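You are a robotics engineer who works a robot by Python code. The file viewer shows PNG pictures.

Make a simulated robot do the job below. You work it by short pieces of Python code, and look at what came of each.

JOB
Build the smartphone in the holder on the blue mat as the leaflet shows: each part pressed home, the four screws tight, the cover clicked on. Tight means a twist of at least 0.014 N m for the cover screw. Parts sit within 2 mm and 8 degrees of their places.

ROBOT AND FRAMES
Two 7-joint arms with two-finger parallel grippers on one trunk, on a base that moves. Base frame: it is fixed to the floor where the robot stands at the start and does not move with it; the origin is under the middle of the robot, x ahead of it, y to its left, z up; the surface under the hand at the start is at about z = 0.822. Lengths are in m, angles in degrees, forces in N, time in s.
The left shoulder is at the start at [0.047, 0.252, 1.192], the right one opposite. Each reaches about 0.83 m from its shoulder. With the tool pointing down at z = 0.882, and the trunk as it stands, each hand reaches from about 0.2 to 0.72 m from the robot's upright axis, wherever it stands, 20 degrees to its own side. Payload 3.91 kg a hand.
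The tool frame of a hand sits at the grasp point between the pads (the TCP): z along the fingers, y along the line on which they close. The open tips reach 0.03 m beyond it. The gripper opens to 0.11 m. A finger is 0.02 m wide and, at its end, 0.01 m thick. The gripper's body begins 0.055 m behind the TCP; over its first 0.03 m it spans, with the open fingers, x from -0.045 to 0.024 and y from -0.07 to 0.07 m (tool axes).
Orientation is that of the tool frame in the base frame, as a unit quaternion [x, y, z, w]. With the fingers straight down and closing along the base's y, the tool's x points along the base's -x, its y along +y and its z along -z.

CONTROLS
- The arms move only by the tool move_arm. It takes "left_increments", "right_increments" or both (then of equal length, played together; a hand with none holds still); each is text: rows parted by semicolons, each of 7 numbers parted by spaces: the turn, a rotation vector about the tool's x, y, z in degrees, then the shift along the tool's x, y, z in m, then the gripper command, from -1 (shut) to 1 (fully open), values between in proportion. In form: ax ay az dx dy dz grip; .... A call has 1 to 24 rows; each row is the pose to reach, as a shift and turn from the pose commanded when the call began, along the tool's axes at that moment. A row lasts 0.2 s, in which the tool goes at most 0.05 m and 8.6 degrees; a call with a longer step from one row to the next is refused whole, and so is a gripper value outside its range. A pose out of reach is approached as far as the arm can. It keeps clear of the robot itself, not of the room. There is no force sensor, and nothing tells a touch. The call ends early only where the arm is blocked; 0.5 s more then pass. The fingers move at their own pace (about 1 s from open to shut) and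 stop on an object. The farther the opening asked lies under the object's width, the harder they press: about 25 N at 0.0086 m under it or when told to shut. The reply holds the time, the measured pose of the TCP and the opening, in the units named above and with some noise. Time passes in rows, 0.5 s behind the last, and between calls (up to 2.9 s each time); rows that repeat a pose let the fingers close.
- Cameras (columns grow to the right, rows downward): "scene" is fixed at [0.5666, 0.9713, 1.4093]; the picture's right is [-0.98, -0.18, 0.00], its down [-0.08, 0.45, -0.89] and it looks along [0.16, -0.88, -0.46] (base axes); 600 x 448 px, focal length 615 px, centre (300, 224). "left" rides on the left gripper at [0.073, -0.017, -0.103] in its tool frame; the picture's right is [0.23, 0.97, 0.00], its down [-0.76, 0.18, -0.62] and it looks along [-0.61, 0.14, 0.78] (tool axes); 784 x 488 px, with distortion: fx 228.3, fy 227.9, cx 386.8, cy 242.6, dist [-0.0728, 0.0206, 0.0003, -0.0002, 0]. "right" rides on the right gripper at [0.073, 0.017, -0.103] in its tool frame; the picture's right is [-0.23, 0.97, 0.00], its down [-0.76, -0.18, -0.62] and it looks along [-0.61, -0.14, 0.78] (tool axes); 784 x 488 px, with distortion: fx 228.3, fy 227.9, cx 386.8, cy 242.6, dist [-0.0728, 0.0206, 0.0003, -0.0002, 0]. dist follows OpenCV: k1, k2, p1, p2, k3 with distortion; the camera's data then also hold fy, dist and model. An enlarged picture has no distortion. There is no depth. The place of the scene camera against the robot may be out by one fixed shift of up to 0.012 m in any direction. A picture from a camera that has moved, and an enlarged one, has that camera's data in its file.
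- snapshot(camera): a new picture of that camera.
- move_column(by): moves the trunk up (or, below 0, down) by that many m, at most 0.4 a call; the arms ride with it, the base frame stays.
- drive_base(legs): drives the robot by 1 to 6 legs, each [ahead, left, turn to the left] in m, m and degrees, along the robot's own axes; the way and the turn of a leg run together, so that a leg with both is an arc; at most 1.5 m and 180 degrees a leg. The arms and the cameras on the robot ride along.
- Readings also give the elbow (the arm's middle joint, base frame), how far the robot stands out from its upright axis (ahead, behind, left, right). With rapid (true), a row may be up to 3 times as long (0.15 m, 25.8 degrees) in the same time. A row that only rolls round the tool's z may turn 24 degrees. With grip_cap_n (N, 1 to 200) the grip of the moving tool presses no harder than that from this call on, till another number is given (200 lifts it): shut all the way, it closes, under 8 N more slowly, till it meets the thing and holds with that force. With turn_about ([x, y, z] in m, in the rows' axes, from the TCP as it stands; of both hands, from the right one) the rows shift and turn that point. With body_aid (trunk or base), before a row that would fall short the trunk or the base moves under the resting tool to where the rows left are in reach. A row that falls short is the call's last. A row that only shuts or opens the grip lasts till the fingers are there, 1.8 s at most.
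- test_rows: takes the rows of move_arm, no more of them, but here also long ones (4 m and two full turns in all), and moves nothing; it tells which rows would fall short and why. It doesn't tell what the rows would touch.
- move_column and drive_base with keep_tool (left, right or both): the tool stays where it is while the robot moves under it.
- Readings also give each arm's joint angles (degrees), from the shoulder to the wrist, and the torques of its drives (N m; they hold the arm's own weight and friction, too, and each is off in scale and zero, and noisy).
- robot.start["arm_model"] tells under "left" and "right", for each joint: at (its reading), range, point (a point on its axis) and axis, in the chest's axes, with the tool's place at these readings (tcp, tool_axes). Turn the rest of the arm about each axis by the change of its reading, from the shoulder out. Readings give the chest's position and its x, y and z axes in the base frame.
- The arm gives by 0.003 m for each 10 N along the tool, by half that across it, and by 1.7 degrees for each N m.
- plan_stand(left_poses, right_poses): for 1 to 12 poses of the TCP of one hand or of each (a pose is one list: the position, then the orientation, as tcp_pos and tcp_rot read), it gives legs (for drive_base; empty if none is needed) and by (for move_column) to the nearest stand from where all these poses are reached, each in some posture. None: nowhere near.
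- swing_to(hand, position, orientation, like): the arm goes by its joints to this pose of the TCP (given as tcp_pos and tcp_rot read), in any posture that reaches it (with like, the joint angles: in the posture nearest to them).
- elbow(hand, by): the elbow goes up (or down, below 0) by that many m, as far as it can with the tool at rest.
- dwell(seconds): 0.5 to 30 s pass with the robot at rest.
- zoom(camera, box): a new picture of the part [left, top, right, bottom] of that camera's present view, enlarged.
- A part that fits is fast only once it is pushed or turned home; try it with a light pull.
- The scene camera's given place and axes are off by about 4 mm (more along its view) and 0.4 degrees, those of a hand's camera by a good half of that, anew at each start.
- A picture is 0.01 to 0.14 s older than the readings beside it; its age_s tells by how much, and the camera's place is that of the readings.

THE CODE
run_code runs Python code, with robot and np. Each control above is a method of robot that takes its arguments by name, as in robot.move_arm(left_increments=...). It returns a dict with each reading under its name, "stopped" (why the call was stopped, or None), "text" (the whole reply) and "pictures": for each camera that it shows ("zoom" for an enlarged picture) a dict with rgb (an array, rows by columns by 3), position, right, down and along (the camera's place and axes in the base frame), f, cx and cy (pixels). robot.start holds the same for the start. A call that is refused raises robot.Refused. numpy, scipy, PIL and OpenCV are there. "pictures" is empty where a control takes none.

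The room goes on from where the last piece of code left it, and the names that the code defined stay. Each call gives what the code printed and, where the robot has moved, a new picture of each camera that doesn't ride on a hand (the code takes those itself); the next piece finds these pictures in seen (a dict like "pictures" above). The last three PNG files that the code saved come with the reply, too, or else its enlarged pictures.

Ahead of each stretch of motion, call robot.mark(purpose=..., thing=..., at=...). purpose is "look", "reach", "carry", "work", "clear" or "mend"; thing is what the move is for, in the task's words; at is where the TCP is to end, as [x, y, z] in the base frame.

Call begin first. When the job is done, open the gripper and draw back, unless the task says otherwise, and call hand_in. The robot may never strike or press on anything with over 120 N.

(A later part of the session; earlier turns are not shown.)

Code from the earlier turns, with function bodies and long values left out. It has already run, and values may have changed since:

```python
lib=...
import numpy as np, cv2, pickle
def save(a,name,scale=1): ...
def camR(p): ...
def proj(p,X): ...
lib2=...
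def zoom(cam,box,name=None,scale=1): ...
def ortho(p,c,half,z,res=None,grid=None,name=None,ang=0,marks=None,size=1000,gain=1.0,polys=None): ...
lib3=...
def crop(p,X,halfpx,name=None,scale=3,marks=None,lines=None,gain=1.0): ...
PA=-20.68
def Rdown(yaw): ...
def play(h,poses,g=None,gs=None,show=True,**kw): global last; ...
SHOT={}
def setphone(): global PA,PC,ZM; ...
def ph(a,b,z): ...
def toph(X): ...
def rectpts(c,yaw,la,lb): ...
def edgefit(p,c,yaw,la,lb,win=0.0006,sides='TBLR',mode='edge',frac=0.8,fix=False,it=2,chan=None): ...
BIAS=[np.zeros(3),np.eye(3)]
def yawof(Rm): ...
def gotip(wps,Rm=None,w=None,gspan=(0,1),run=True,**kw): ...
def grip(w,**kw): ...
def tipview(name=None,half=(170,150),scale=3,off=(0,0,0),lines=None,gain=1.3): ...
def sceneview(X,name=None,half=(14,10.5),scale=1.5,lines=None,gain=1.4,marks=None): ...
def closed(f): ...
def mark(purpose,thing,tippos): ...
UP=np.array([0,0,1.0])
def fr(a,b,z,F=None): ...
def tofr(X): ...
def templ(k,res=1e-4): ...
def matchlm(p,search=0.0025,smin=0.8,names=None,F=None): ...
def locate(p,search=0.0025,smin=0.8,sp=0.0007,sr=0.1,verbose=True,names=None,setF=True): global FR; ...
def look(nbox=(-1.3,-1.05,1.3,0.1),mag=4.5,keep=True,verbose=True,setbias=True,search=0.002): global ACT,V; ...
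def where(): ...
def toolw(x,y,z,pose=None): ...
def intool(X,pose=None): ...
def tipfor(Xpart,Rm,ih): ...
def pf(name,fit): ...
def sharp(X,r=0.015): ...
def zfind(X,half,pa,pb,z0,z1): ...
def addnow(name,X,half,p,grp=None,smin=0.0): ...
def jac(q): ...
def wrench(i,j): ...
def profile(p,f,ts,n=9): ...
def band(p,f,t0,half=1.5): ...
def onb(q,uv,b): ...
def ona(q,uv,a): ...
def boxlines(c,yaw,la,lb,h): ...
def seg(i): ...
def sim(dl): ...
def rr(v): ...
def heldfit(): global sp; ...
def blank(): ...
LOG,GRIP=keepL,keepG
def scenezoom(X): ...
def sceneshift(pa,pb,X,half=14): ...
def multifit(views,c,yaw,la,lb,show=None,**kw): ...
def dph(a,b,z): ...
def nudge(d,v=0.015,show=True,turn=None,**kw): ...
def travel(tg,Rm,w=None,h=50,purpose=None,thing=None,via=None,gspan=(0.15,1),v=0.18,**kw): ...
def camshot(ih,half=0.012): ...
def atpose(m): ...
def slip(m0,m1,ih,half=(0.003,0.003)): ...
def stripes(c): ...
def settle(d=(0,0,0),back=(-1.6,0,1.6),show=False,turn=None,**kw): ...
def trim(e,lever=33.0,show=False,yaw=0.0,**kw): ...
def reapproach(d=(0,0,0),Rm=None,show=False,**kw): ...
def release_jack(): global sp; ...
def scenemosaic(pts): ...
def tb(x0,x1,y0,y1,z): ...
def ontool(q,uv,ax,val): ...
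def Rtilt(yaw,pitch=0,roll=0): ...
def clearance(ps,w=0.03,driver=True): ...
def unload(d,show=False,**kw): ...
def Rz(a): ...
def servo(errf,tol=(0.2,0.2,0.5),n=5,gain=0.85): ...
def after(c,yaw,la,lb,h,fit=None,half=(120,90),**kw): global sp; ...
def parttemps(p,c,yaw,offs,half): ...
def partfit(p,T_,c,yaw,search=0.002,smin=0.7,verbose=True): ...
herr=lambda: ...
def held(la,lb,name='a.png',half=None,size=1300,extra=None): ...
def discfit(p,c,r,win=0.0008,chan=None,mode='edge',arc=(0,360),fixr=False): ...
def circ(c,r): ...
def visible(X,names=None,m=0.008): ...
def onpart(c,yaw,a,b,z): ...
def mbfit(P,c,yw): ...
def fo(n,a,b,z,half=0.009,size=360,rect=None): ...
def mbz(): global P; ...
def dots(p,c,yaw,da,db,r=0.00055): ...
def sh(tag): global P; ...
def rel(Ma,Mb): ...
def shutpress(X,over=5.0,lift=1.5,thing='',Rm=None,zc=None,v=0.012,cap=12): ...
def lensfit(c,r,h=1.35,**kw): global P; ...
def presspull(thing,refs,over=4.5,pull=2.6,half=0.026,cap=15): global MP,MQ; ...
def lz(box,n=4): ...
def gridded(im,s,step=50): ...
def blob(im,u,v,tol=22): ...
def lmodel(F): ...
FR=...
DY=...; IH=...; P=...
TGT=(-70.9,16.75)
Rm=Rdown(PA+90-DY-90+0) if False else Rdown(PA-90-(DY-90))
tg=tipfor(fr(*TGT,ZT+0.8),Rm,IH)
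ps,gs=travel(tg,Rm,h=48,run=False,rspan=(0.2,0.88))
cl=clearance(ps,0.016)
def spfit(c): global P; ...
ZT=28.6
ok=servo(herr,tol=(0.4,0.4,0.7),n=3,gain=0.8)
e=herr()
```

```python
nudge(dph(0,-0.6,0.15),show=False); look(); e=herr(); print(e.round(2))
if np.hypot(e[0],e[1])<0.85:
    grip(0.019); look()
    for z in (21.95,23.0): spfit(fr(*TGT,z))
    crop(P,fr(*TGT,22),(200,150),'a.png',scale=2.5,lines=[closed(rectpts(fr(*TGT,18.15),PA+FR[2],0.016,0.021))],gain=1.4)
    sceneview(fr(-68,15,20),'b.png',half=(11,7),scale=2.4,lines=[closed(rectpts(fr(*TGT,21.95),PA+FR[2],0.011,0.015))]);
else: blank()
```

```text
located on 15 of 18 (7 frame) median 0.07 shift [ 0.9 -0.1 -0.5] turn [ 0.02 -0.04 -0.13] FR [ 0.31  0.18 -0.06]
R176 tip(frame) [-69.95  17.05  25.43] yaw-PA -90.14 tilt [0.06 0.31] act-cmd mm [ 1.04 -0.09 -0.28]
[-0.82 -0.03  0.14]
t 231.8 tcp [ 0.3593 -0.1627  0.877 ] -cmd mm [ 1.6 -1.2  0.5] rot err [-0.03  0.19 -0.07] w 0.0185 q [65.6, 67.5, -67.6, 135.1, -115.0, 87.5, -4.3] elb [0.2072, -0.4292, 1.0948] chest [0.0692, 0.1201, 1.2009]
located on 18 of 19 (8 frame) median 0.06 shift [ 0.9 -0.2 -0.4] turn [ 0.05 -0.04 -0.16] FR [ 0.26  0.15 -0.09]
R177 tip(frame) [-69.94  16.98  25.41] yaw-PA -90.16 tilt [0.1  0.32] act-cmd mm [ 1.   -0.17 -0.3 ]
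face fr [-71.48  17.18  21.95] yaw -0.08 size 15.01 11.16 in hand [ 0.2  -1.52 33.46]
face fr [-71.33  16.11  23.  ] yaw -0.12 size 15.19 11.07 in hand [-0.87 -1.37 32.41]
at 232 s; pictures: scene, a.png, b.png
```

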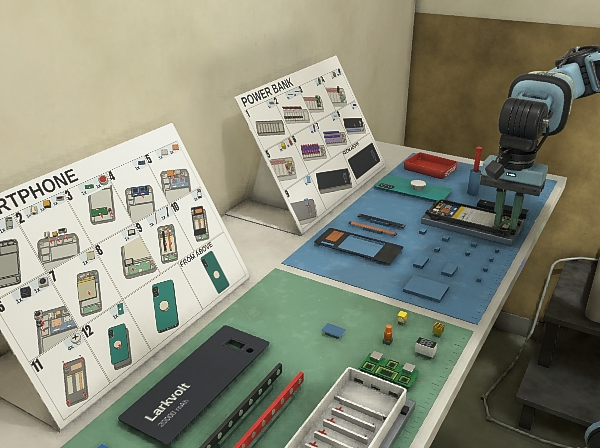

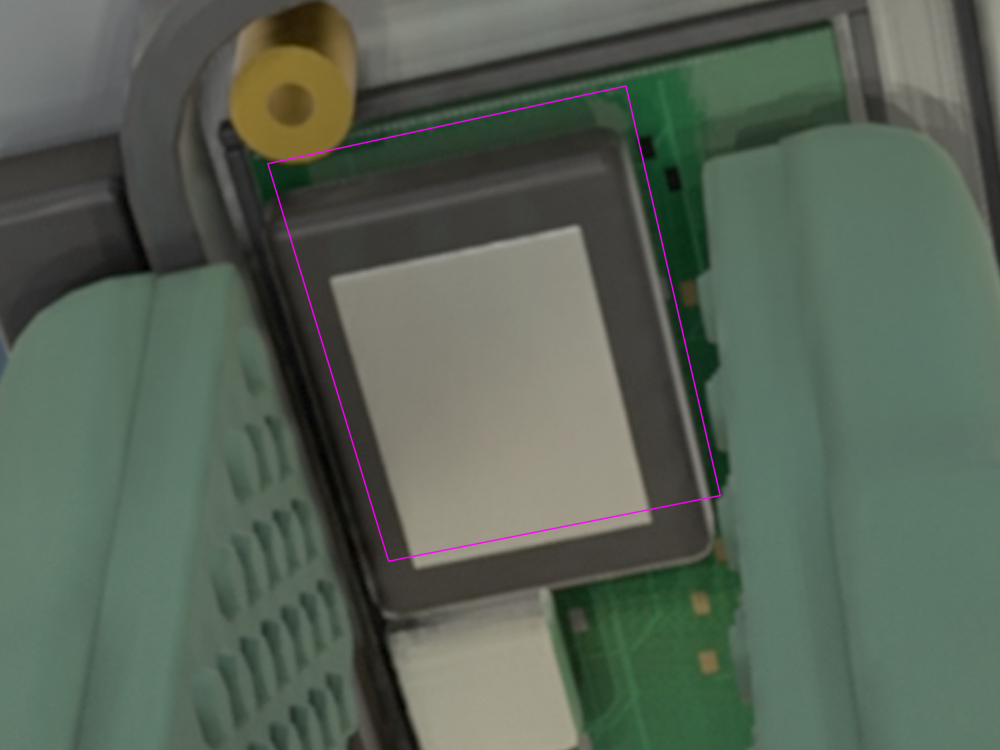

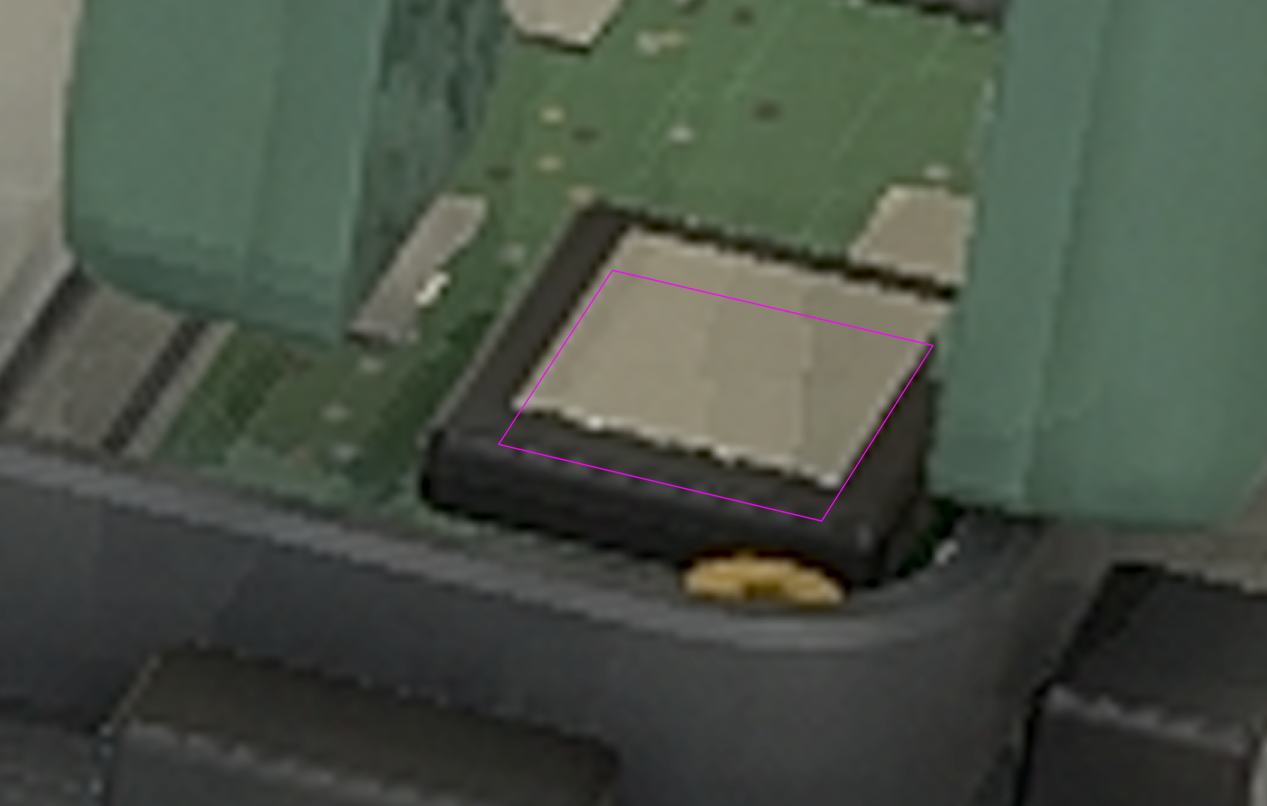

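```python
i0=len(LOG)-1
shutpress(fr(-69.8,16.5,22.7),over=6,zc=26.6,thing='loudspeaker'); print(wrench(i0,len(LOG)-1))
for nm,b in (('black',90),('orange',130)):
    X=ph(165,b,11); print(nm,visible(X,m=0.03)[:14])
ims=[ortho(SHOT[n]['p'],ph(165,110,10),0.065,ZM+0.0105,size=750,ang=PA,gain=1.3,grid=0.02) for n in ['R0','R1','R2','R95']]
save(np.vstack([np.hstack(ims[:2]),np.hstack(ims[2:])]),'a.png')
sceneview(ph(125,110,10),'b.png',half=(16,12),scale=1.8);
```

```text
t 234.2 tcp [ 0.3575 -0.1619  0.8749] -cmd mm [-0.2  0.1  7.1] rot err [ 0.03  0.1  -0.07] w 0.0001 q [65.1, 67.5, -67.8, 134.9, -115.6, 87.1, -4.5] elb [0.204, -0.4284, 1.0928] chest [0.068, 0.12, 1.2004]
located on 15 of 16 (6 frame) median 0.06 shift [0.7 0.  0.1] turn [-0.   -0.08 -0.01] FR [ 0.24  0.47 -0.08]
R178 tip(frame) [-70.65  16.46  22.4 ] yaw-PA -90.01 tilt [0.08 0.14] act-cmd mm [0.19 0.41 5.4 ]
[  2.1813  -0.7346 -18.216 ]
black ['S0', 'R0', 'L0', 'R1']
orange ['S0', 'R0', 'L0', 'R1']
at 234 s; pictures: scene, a.png, b.png
```

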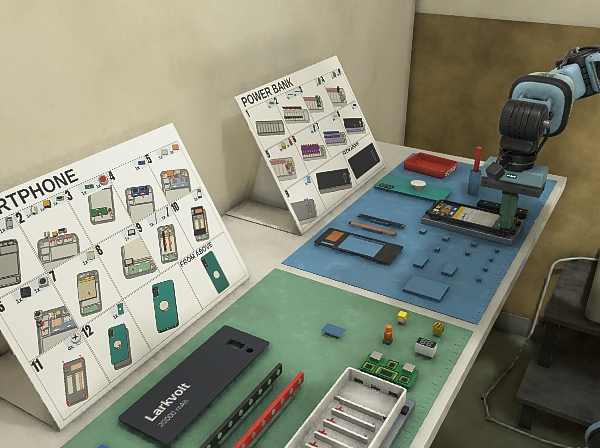

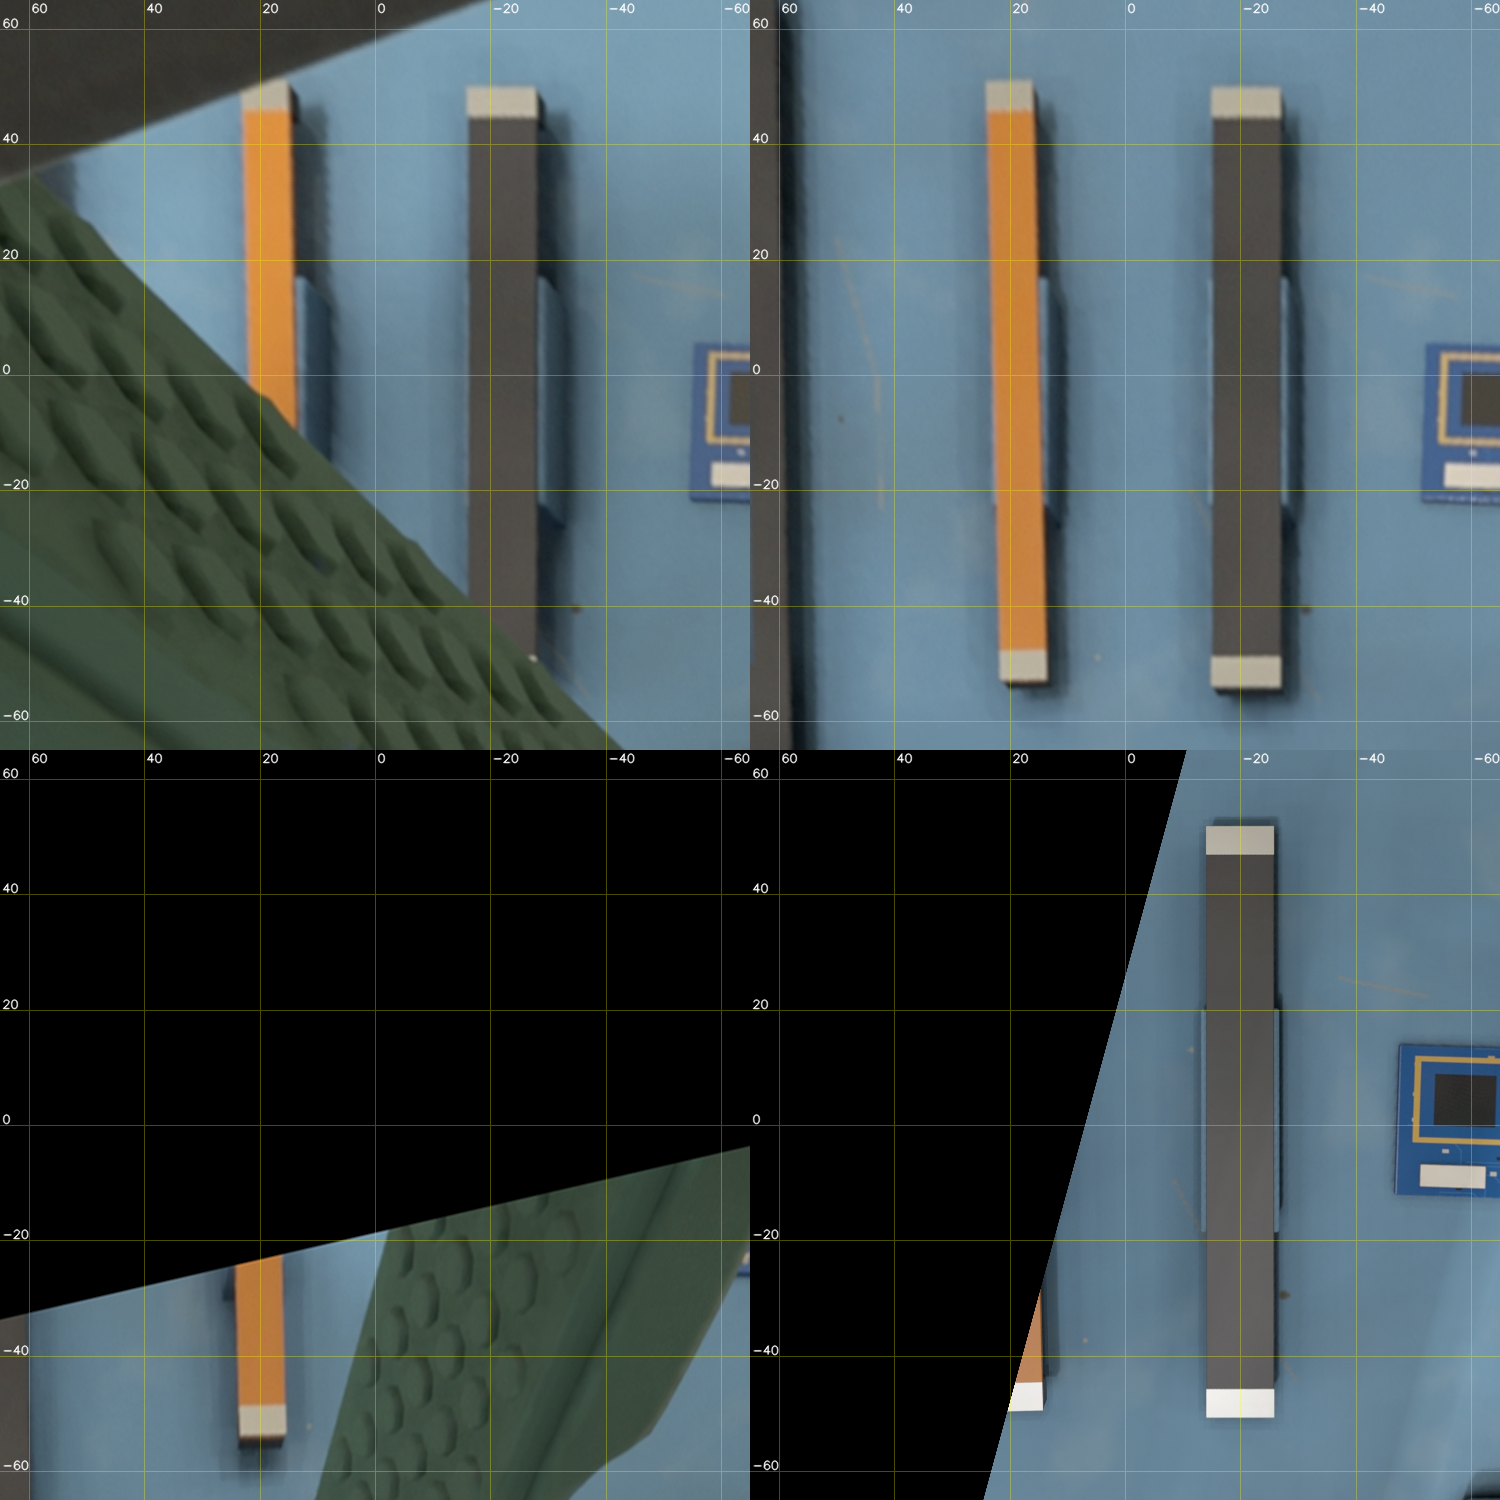

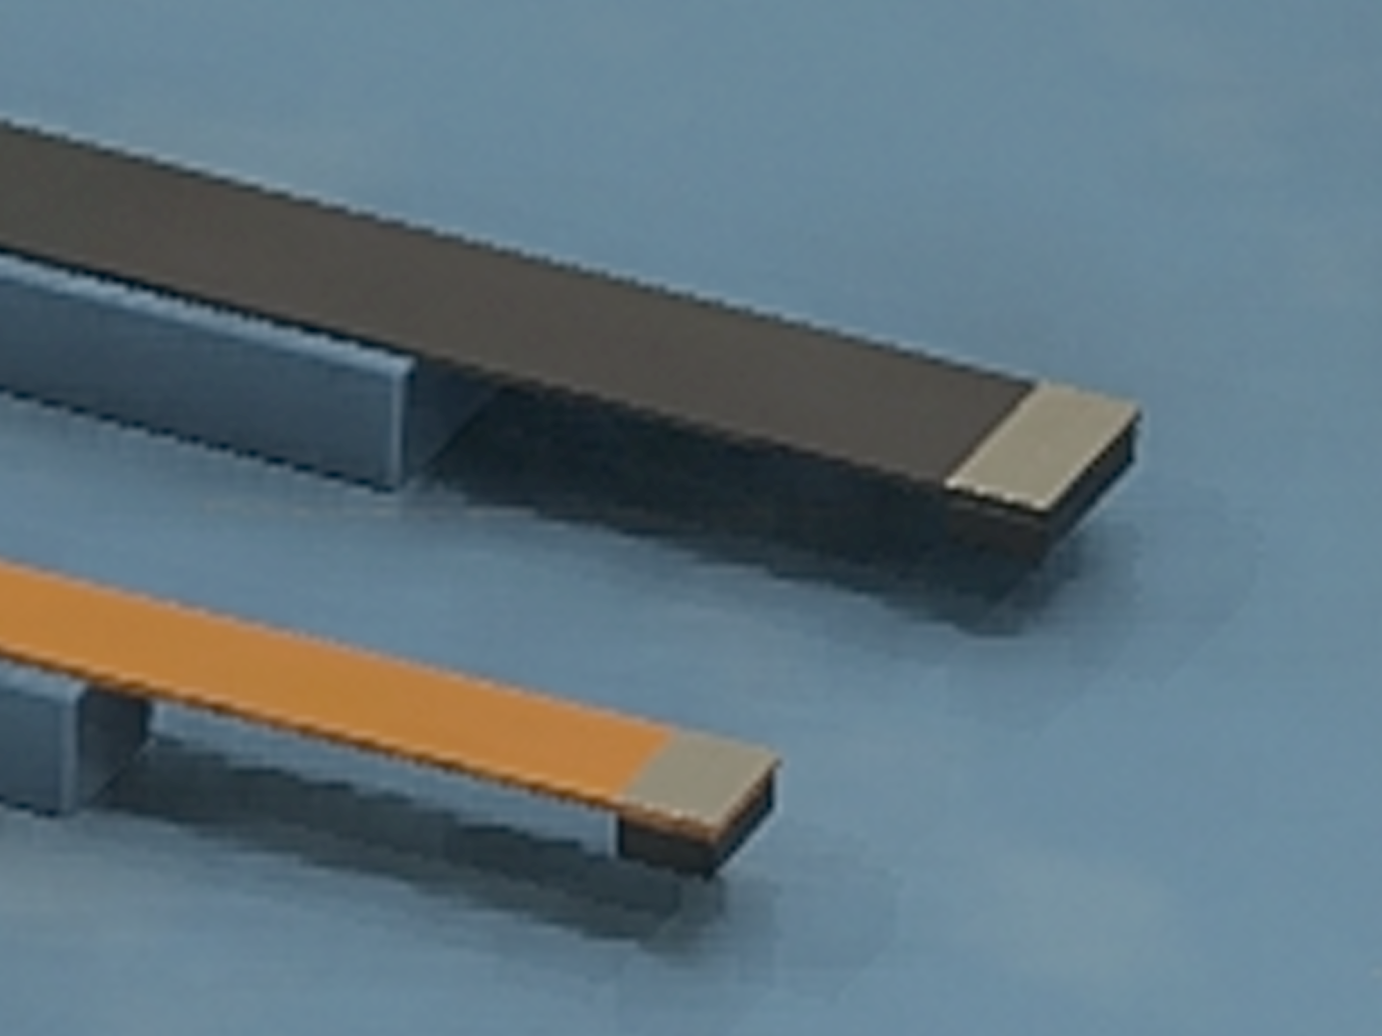

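```python
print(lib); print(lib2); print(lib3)
p=zoom('scene',[135,185,235,285],'l9.png',1)
```

```text
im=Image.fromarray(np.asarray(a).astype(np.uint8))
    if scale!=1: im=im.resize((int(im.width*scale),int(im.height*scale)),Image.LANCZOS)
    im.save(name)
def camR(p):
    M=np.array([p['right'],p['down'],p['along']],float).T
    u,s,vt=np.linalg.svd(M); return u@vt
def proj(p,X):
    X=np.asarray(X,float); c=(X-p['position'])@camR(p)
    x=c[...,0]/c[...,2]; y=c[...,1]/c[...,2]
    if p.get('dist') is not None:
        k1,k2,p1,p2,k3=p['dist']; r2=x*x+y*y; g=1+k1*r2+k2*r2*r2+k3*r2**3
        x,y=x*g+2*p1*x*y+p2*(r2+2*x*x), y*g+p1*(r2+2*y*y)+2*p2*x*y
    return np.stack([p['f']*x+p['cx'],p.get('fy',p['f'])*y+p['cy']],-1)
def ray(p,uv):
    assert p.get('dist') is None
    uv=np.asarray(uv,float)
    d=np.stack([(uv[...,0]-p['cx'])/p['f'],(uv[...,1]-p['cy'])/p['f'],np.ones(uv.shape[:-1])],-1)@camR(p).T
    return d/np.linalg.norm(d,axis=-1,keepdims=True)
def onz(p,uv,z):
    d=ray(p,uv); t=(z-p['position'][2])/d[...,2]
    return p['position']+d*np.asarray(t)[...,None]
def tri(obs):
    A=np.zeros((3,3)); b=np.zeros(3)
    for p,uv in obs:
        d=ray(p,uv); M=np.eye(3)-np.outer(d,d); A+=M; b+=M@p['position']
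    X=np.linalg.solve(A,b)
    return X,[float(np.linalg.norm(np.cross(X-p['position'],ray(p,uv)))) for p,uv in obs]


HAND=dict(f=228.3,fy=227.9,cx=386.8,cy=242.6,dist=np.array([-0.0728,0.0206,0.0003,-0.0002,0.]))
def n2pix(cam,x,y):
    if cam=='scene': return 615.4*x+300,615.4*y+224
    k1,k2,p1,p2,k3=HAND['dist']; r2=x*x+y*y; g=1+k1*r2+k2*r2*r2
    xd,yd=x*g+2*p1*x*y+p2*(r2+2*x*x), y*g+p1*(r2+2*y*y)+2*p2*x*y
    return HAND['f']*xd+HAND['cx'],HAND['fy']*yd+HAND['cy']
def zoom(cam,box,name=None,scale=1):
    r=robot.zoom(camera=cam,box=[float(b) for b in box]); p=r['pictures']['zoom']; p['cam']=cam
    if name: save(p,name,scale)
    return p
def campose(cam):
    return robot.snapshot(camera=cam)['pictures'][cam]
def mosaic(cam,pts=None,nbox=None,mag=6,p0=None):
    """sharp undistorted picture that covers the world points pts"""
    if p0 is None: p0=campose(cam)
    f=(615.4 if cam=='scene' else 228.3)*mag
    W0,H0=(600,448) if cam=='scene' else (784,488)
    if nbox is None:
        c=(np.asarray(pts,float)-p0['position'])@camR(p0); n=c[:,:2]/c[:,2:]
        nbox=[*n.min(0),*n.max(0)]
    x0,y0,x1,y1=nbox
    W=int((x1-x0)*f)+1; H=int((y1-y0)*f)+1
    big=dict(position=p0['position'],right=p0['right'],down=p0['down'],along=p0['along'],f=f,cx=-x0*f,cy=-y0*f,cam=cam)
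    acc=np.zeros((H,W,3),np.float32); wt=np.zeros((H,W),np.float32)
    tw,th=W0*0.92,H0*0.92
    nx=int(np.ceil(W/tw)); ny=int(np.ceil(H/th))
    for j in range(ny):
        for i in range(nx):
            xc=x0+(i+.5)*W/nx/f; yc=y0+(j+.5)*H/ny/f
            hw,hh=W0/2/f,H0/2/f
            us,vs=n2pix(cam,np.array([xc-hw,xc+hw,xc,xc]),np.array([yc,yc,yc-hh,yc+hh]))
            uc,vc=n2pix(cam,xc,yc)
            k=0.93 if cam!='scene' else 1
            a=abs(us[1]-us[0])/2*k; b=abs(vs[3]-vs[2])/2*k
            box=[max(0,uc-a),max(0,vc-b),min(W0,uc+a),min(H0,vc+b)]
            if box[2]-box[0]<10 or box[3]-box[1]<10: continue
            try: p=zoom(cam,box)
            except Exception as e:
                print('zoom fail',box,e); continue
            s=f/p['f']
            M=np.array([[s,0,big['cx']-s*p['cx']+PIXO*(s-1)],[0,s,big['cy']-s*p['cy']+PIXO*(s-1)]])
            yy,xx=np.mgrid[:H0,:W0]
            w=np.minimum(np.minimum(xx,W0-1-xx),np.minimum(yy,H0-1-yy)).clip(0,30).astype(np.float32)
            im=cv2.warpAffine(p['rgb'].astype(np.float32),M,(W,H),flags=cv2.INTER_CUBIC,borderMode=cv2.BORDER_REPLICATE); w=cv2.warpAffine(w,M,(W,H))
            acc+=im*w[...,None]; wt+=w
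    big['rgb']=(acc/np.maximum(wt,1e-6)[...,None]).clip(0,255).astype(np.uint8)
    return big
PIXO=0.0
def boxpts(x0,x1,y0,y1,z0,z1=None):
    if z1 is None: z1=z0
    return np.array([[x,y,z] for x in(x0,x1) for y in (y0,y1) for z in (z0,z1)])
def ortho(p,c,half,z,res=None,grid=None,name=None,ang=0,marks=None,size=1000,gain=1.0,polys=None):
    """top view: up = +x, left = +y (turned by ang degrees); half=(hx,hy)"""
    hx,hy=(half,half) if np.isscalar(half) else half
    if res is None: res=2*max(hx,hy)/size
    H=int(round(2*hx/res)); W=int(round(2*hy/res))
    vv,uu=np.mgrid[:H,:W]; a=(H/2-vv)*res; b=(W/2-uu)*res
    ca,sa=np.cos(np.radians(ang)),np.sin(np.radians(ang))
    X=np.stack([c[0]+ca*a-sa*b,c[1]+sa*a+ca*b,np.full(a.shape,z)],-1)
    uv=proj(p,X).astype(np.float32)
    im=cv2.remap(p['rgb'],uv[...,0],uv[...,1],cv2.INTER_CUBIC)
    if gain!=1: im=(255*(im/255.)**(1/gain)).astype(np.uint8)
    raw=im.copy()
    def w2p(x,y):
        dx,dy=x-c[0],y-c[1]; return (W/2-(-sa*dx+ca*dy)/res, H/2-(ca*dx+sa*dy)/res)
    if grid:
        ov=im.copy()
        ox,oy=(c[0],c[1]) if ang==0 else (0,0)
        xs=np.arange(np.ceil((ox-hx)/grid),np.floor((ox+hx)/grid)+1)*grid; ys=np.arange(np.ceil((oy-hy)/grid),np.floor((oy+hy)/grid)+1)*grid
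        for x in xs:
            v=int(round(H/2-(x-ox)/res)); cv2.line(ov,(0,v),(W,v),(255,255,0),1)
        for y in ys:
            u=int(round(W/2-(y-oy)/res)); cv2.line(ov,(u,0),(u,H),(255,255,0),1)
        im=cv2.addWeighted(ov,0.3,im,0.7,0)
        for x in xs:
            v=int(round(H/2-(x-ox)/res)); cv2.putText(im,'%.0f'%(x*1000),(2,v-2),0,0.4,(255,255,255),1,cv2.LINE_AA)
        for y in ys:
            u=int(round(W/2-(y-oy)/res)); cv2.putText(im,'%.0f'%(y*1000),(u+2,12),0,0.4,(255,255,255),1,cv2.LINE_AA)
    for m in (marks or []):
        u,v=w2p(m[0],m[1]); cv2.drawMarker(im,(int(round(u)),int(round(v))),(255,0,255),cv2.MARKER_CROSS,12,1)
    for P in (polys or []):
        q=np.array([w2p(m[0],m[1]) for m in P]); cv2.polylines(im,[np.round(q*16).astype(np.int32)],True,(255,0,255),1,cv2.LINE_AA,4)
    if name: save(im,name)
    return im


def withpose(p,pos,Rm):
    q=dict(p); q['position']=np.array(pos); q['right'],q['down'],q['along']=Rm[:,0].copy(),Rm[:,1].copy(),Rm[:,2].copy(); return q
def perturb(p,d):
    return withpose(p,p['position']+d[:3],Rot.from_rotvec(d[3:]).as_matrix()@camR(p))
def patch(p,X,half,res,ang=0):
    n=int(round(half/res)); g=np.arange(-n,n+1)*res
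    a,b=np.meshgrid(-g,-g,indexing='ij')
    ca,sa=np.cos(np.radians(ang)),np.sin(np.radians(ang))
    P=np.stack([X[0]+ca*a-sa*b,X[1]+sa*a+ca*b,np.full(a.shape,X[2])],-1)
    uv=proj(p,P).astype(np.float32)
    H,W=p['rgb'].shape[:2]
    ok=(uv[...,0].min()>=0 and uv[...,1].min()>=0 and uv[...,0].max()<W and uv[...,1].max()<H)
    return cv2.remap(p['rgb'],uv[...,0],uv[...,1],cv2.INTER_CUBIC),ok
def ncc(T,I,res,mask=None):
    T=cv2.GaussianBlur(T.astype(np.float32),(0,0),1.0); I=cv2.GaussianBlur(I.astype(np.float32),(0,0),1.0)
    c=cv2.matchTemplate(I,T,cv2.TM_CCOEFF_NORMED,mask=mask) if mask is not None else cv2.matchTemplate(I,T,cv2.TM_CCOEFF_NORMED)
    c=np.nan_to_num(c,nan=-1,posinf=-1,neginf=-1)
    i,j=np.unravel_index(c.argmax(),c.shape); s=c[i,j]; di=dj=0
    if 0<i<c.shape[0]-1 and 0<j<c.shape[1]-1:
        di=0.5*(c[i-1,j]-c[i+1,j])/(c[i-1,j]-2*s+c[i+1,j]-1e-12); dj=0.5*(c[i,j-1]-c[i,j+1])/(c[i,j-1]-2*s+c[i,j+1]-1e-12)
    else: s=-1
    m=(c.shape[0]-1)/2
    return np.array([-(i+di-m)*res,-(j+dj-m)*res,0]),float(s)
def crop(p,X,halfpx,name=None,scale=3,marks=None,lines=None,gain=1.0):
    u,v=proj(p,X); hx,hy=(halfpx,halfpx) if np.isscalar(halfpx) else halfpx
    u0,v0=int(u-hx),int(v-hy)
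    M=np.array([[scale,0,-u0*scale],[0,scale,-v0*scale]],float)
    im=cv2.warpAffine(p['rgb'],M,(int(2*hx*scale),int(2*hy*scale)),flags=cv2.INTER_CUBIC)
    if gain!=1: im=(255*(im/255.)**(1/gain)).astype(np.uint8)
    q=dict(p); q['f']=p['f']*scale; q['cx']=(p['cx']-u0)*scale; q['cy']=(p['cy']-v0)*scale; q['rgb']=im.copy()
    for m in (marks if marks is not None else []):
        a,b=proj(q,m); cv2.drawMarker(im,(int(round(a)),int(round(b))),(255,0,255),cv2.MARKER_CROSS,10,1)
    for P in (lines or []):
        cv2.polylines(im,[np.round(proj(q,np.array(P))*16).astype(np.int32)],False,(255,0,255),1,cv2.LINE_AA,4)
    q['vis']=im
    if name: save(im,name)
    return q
at 234 s; pictures: l9.png
```

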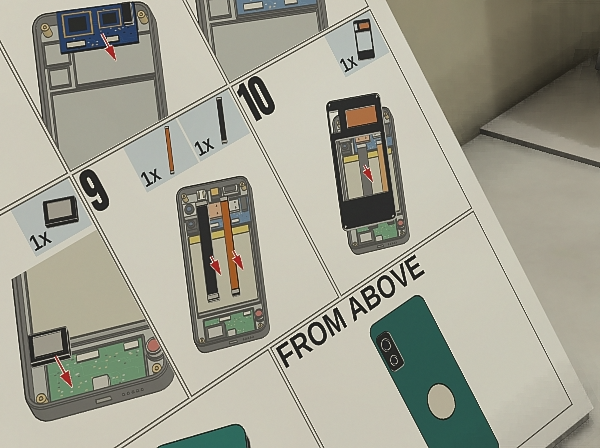

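```python
FB=ph(165,90,7.6); FO=ph(165.5,130,7.6)
vs=[s for s in SHOT]
out=[]
for s in vs:
    p=SHOT[s]['p']
    okk=True
    for X in [ph(165+a,110+b,7.6) for a in(-60,60) for b in (-35,35)]:
        c=(X-p['position'])@camR(p)
        u,v=proj(p,X); H,W=p['rgb'].shape[:2]
        if c[2]<0.03 or not(0<u<W and 0<v<H): okk=False
    if okk: out.append(s); print(s,toph(p['position']).round(0),'mm/px %.3f'%(np.linalg.norm(FB-p['position'])/p['f']*1000))
ims=[ortho(SHOT[s]['p'],ph(165,110,7.6),(0.065,0.04),ZM+0.0076,size=700,ang=PA,gain=1.3) for s in out[:4]]
save(np.hstack(ims),'a.png')
```

```text
S0 [-274. 1155.  595.] mm/px 0.350
R0 [-115. -153.  379.] mm/px 0.383
L0 [-111.  116.  361.] mm/px 0.328
R1 [-119.  -27.  379.] mm/px 0.352
at 234 s; pictures: a.png
```

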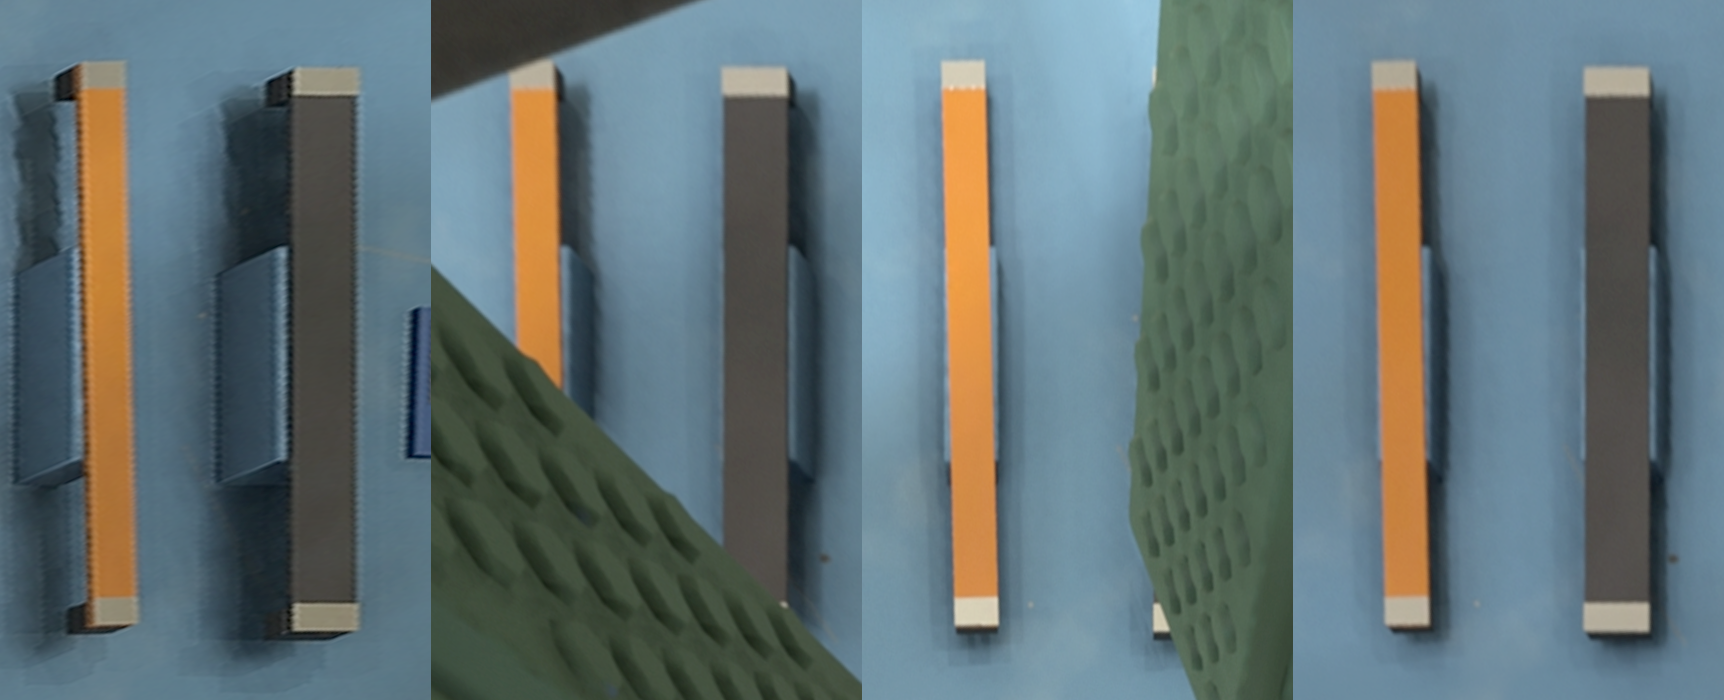

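```python
def endfit(views,c,yaw,lb,show=None,**kw):
    return multifit(views,c,yaw,0.005,lb,show=show,win=0.0009,**kw)
EB=[endfit(['S0','R1'],ph(165+s*50,90,7.6),PA,0.012) for s in (1,-1)]
EO=[endfit(['S0','L0','R1'],ph(165.5+s*50,130+s*1.1,7.6),PA+1.3,0.008) for s in (1,-1)]
for E in (EB,EO):
    d=E[0][0]-E[1][0]; print('centre',toph((E[0][0]+E[1][0])/2).round(2),'yaw',np.degrees(np.arctan2(d[1],d[0]))-PA,'len',np.linalg.norm(d)*1000)
print(multifit(['S0','R1'],FB,PA,0.105,0.012,win=0.0009))
print(multifit(['S0','L0','R1'],FO,PA+1.3,0.105,0.008,win=0.0009))
ims=[ortho(SHOT[s]['p'],ph(165,90,0),(0.12,0.12),ZM+0.004,size=800,ang=PA,gain=1.3) for s in ['R1','S0']]
save(np.hstack(ims),'a.png')
```

```text
ph [214.77  90.01   7.82] yaw-PA [-0.26  0.16] size 5.20 x 12.18 miss [0.03 0.03]
ph [115.37  90.     7.75] yaw-PA [-0.02  0.1 ] size 5.24 x 12.18 miss [0. 0.]
ph [216.   131.3    7.75] yaw-PA [1.39 1.02 2.1 ] size 5.23 x 8.16 miss [0.02 0.02 0.03]
ph [116.53 128.89   7.71] yaw-PA [1.98 1.08 0.7 ] size 5.25 x 8.24 miss [0.03 0.06 0.03]
centre [165.07  90.     7.79] yaw 0.005785849463411097 len 99.4015099602175
centre [166.26 130.09   7.73] yaw 1.3864756655943076 len 99.49884647484409
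ph [165.22  89.9    7.56] yaw-PA [-0.12 -0.02] size 104.72 x 11.90 miss [0.02 0.02]
(array([ 0.6039, -0.1768,  0.8284]), np.float64(-20.78823489787447), np.float64(0.10471761483023526), np.float64(0.011896880481379926))
ph [166.3  130.08   7.68] yaw-PA [1.37 1.41 1.33] size 104.82 x 8.14 miss [0.01 0.02 0.  ]
(array([ 0.6191, -0.1396,  0.8285]), np.float64(-19.351342530191125), np.float64(0.10482347140050806), np.float64(0.008144029634659933))
at 234 s; pictures: a.png
```

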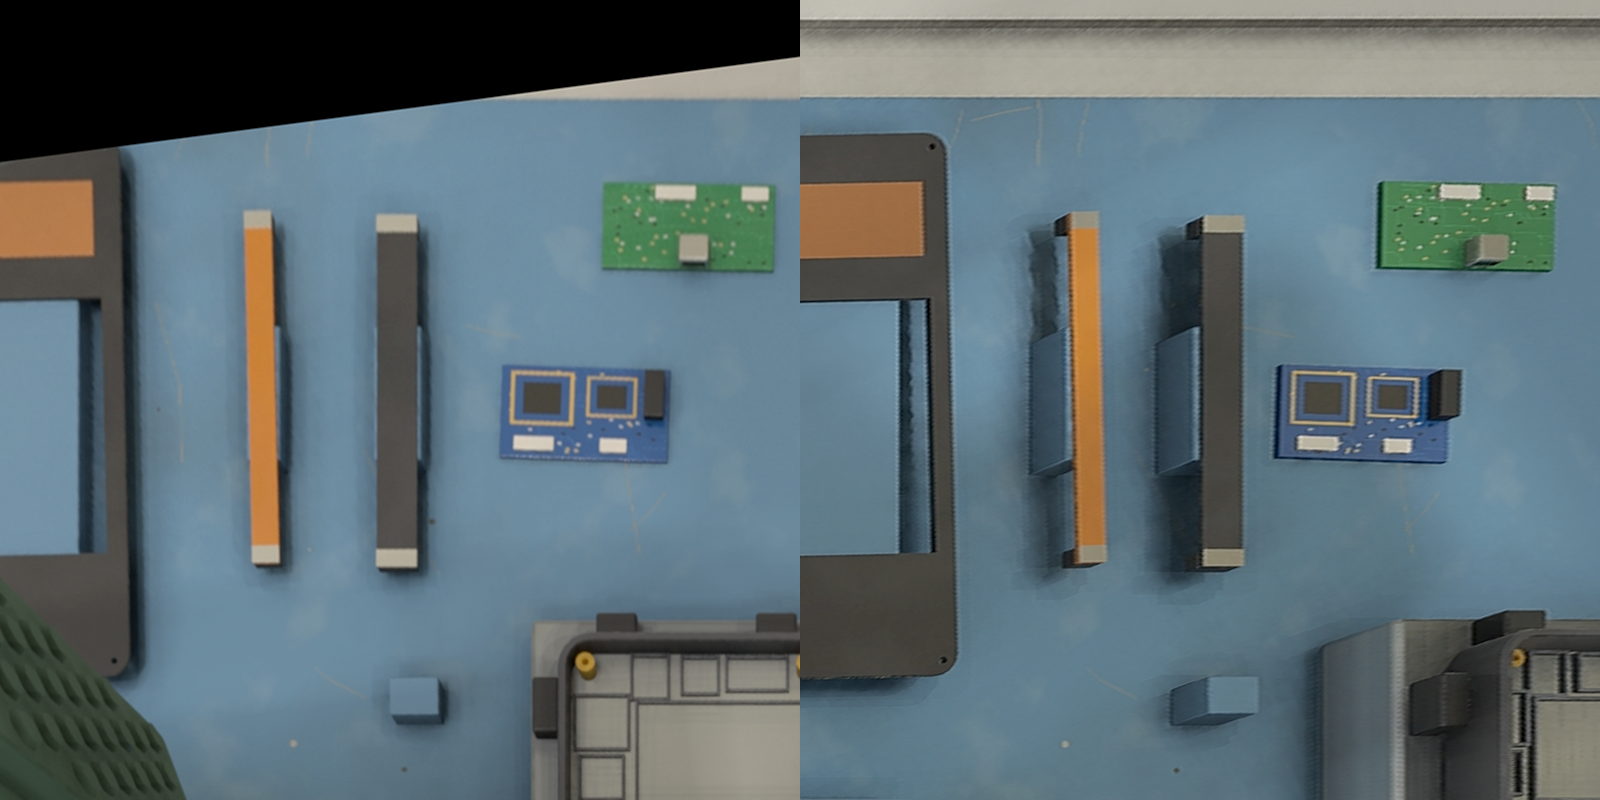

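```python
FBc=ph(165.1,90.0,7.7); FBy=PA; FOc=ph(166.28,130.09,7.7); FOy=PA+1.39
tg=FBc+UP*0.005
mark('reach','black flex cable',tg)
unload(0.005)
BIAS[0]=np.array([0.5,0.25,-0.3])/1000
travel(tg,Rdown(FBy-90),w=0.11,h=45,gspan=(0.12,1))
look()
print(last['right_width'])
tipview('a.png',half=(560,300),scale=1.4,lines=[closed(rectpts(FBc,FBy,0.1046,0.012))])
SPK=fr(-71.25,16.4,21.95)
a=sceneview(SPK,None,half=(8,6),scale=2,lines=[closed(rectpts(SPK,PA,0.0156,0.021))])['vis']
b=sceneview(fr(53,27.6,21.7),None,half=(8,6),scale=2,lines=[circ(fr(61.5,27.6,23.05),0.004),circ(fr(45.55,27.6,23.05),0.004)])['vis']
save(np.hstack([a,b]),'b.png')
```

```text
t 237.8 tcp [ 0.6022 -0.1776  0.8637] -cmd mm [-1.1 -0.7 -0.1] rot err [0.14 0.   0.03] w 0.1095 q [81.7, 40.5, -66.8, 78.6, -111.9, 88.8, -35.7] elb [0.332, -0.3271, 1.0703] chest [0.0699, 0.1218, 1.1989]
located on 9 of 11 (0 frame) median 0.06 shift [ 0.1 -0.5 -0.7] turn [-0.   -0.09  0.01] FR [ 0.24  0.47 -0.08]
R179 tip(frame) [163.97  88.18  12.29] yaw-PA -89.63 tilt [-0.04 -0.12] act-cmd mm [-0.84 -0.94 -0.71]
0.1095
at 238 s; pictures: scene, a.png, b.png
```

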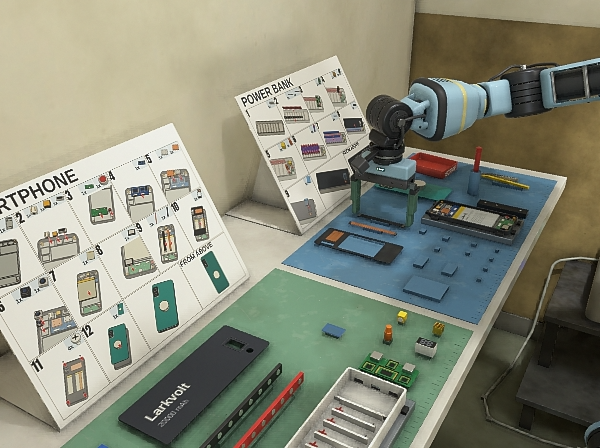

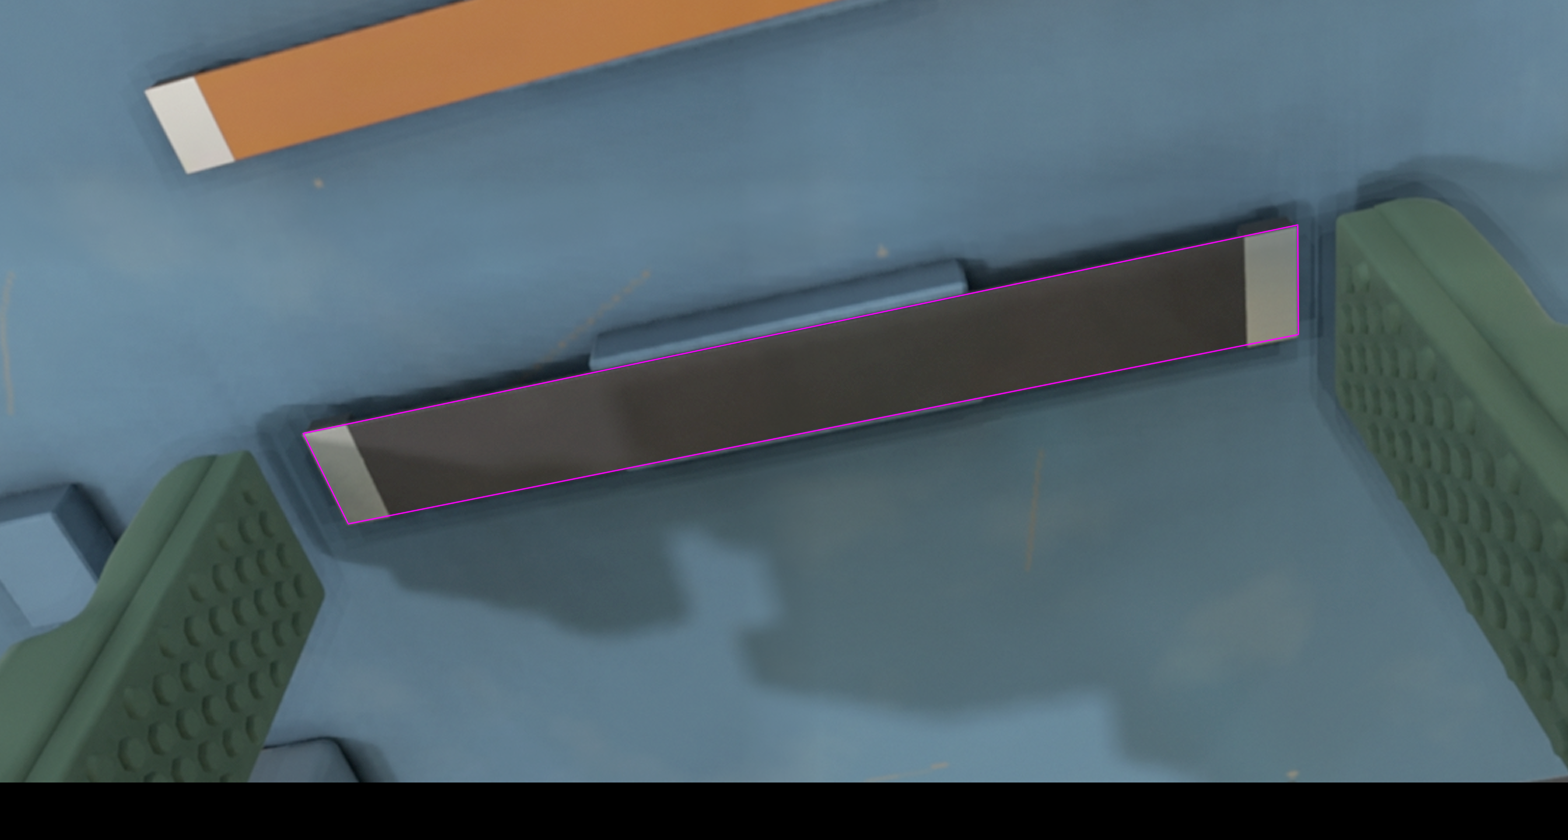

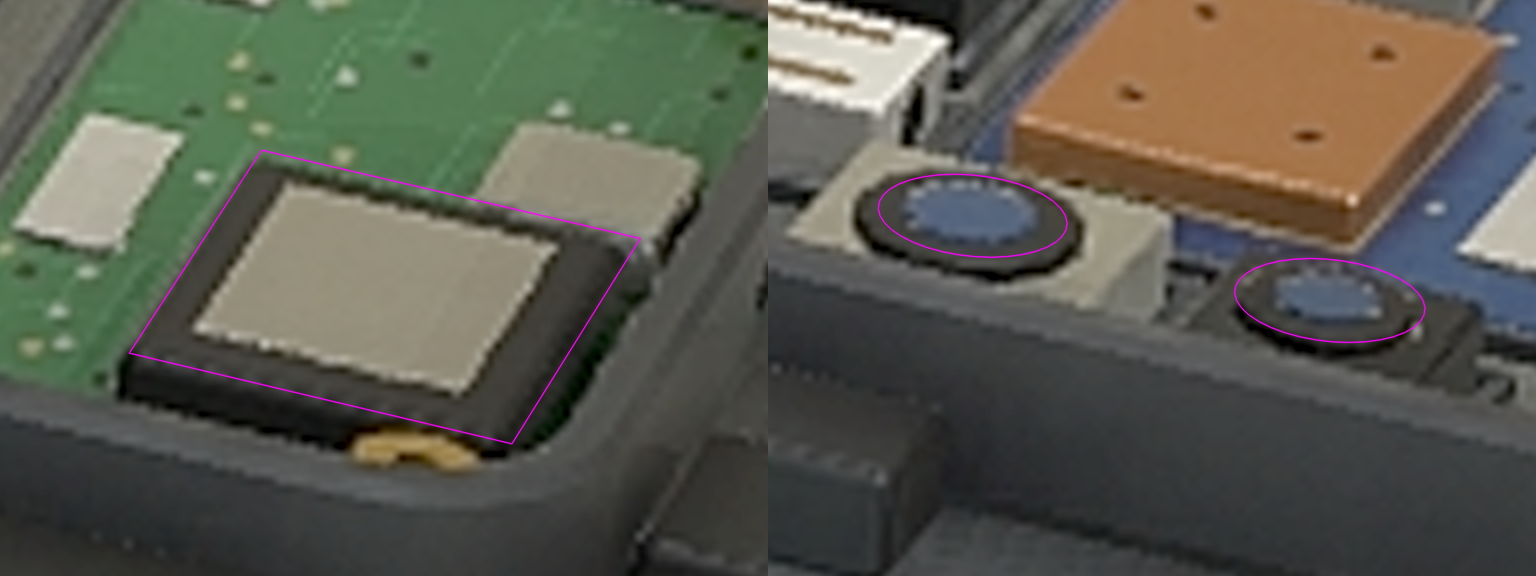

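```python
tg=FBc-UP*0.0020
gotip([tg+UP*0.003,tg],Rdown(FBy-90),v=0.03,acc=0.1,rad=0.002)
look()
print('cable in tool',intool(FBc).round(2))
tipview('a.png',half=(560,300),scale=1.4,lines=[closed(rectpts(FBc,FBy,0.1046,0.012))])
```

```text
t 238.9 tcp [ 0.6037 -0.177   0.8577] -cmd mm [-1.  -1.3  0.5] rot err [ 0.1  -0.11 -0.01] w 0.1095 q [81.4, 39.8, -67.0, 77.4, -112.3, 88.1, -35.6] elb [0.3322, -0.3208, 1.0674] chest [0.0699, 0.1218, 1.1989]
located on 9 of 9 (0 frame) median 0.09 shift [-1.2  0.2 -0.2] turn [ 0.02 -0.01  0.04] FR [ 0.24  0.47 -0.08]
R180 tip(frame) [165.82  90.11   6.16] yaw-PA -90.14 tilt [ 0.04 -0.18] act-cmd mm [ 0.2  -1.02 -0.25]
cable in tool [-0.35 -1.08 28.46]
at 239 s; pictures: scene, a.png
```

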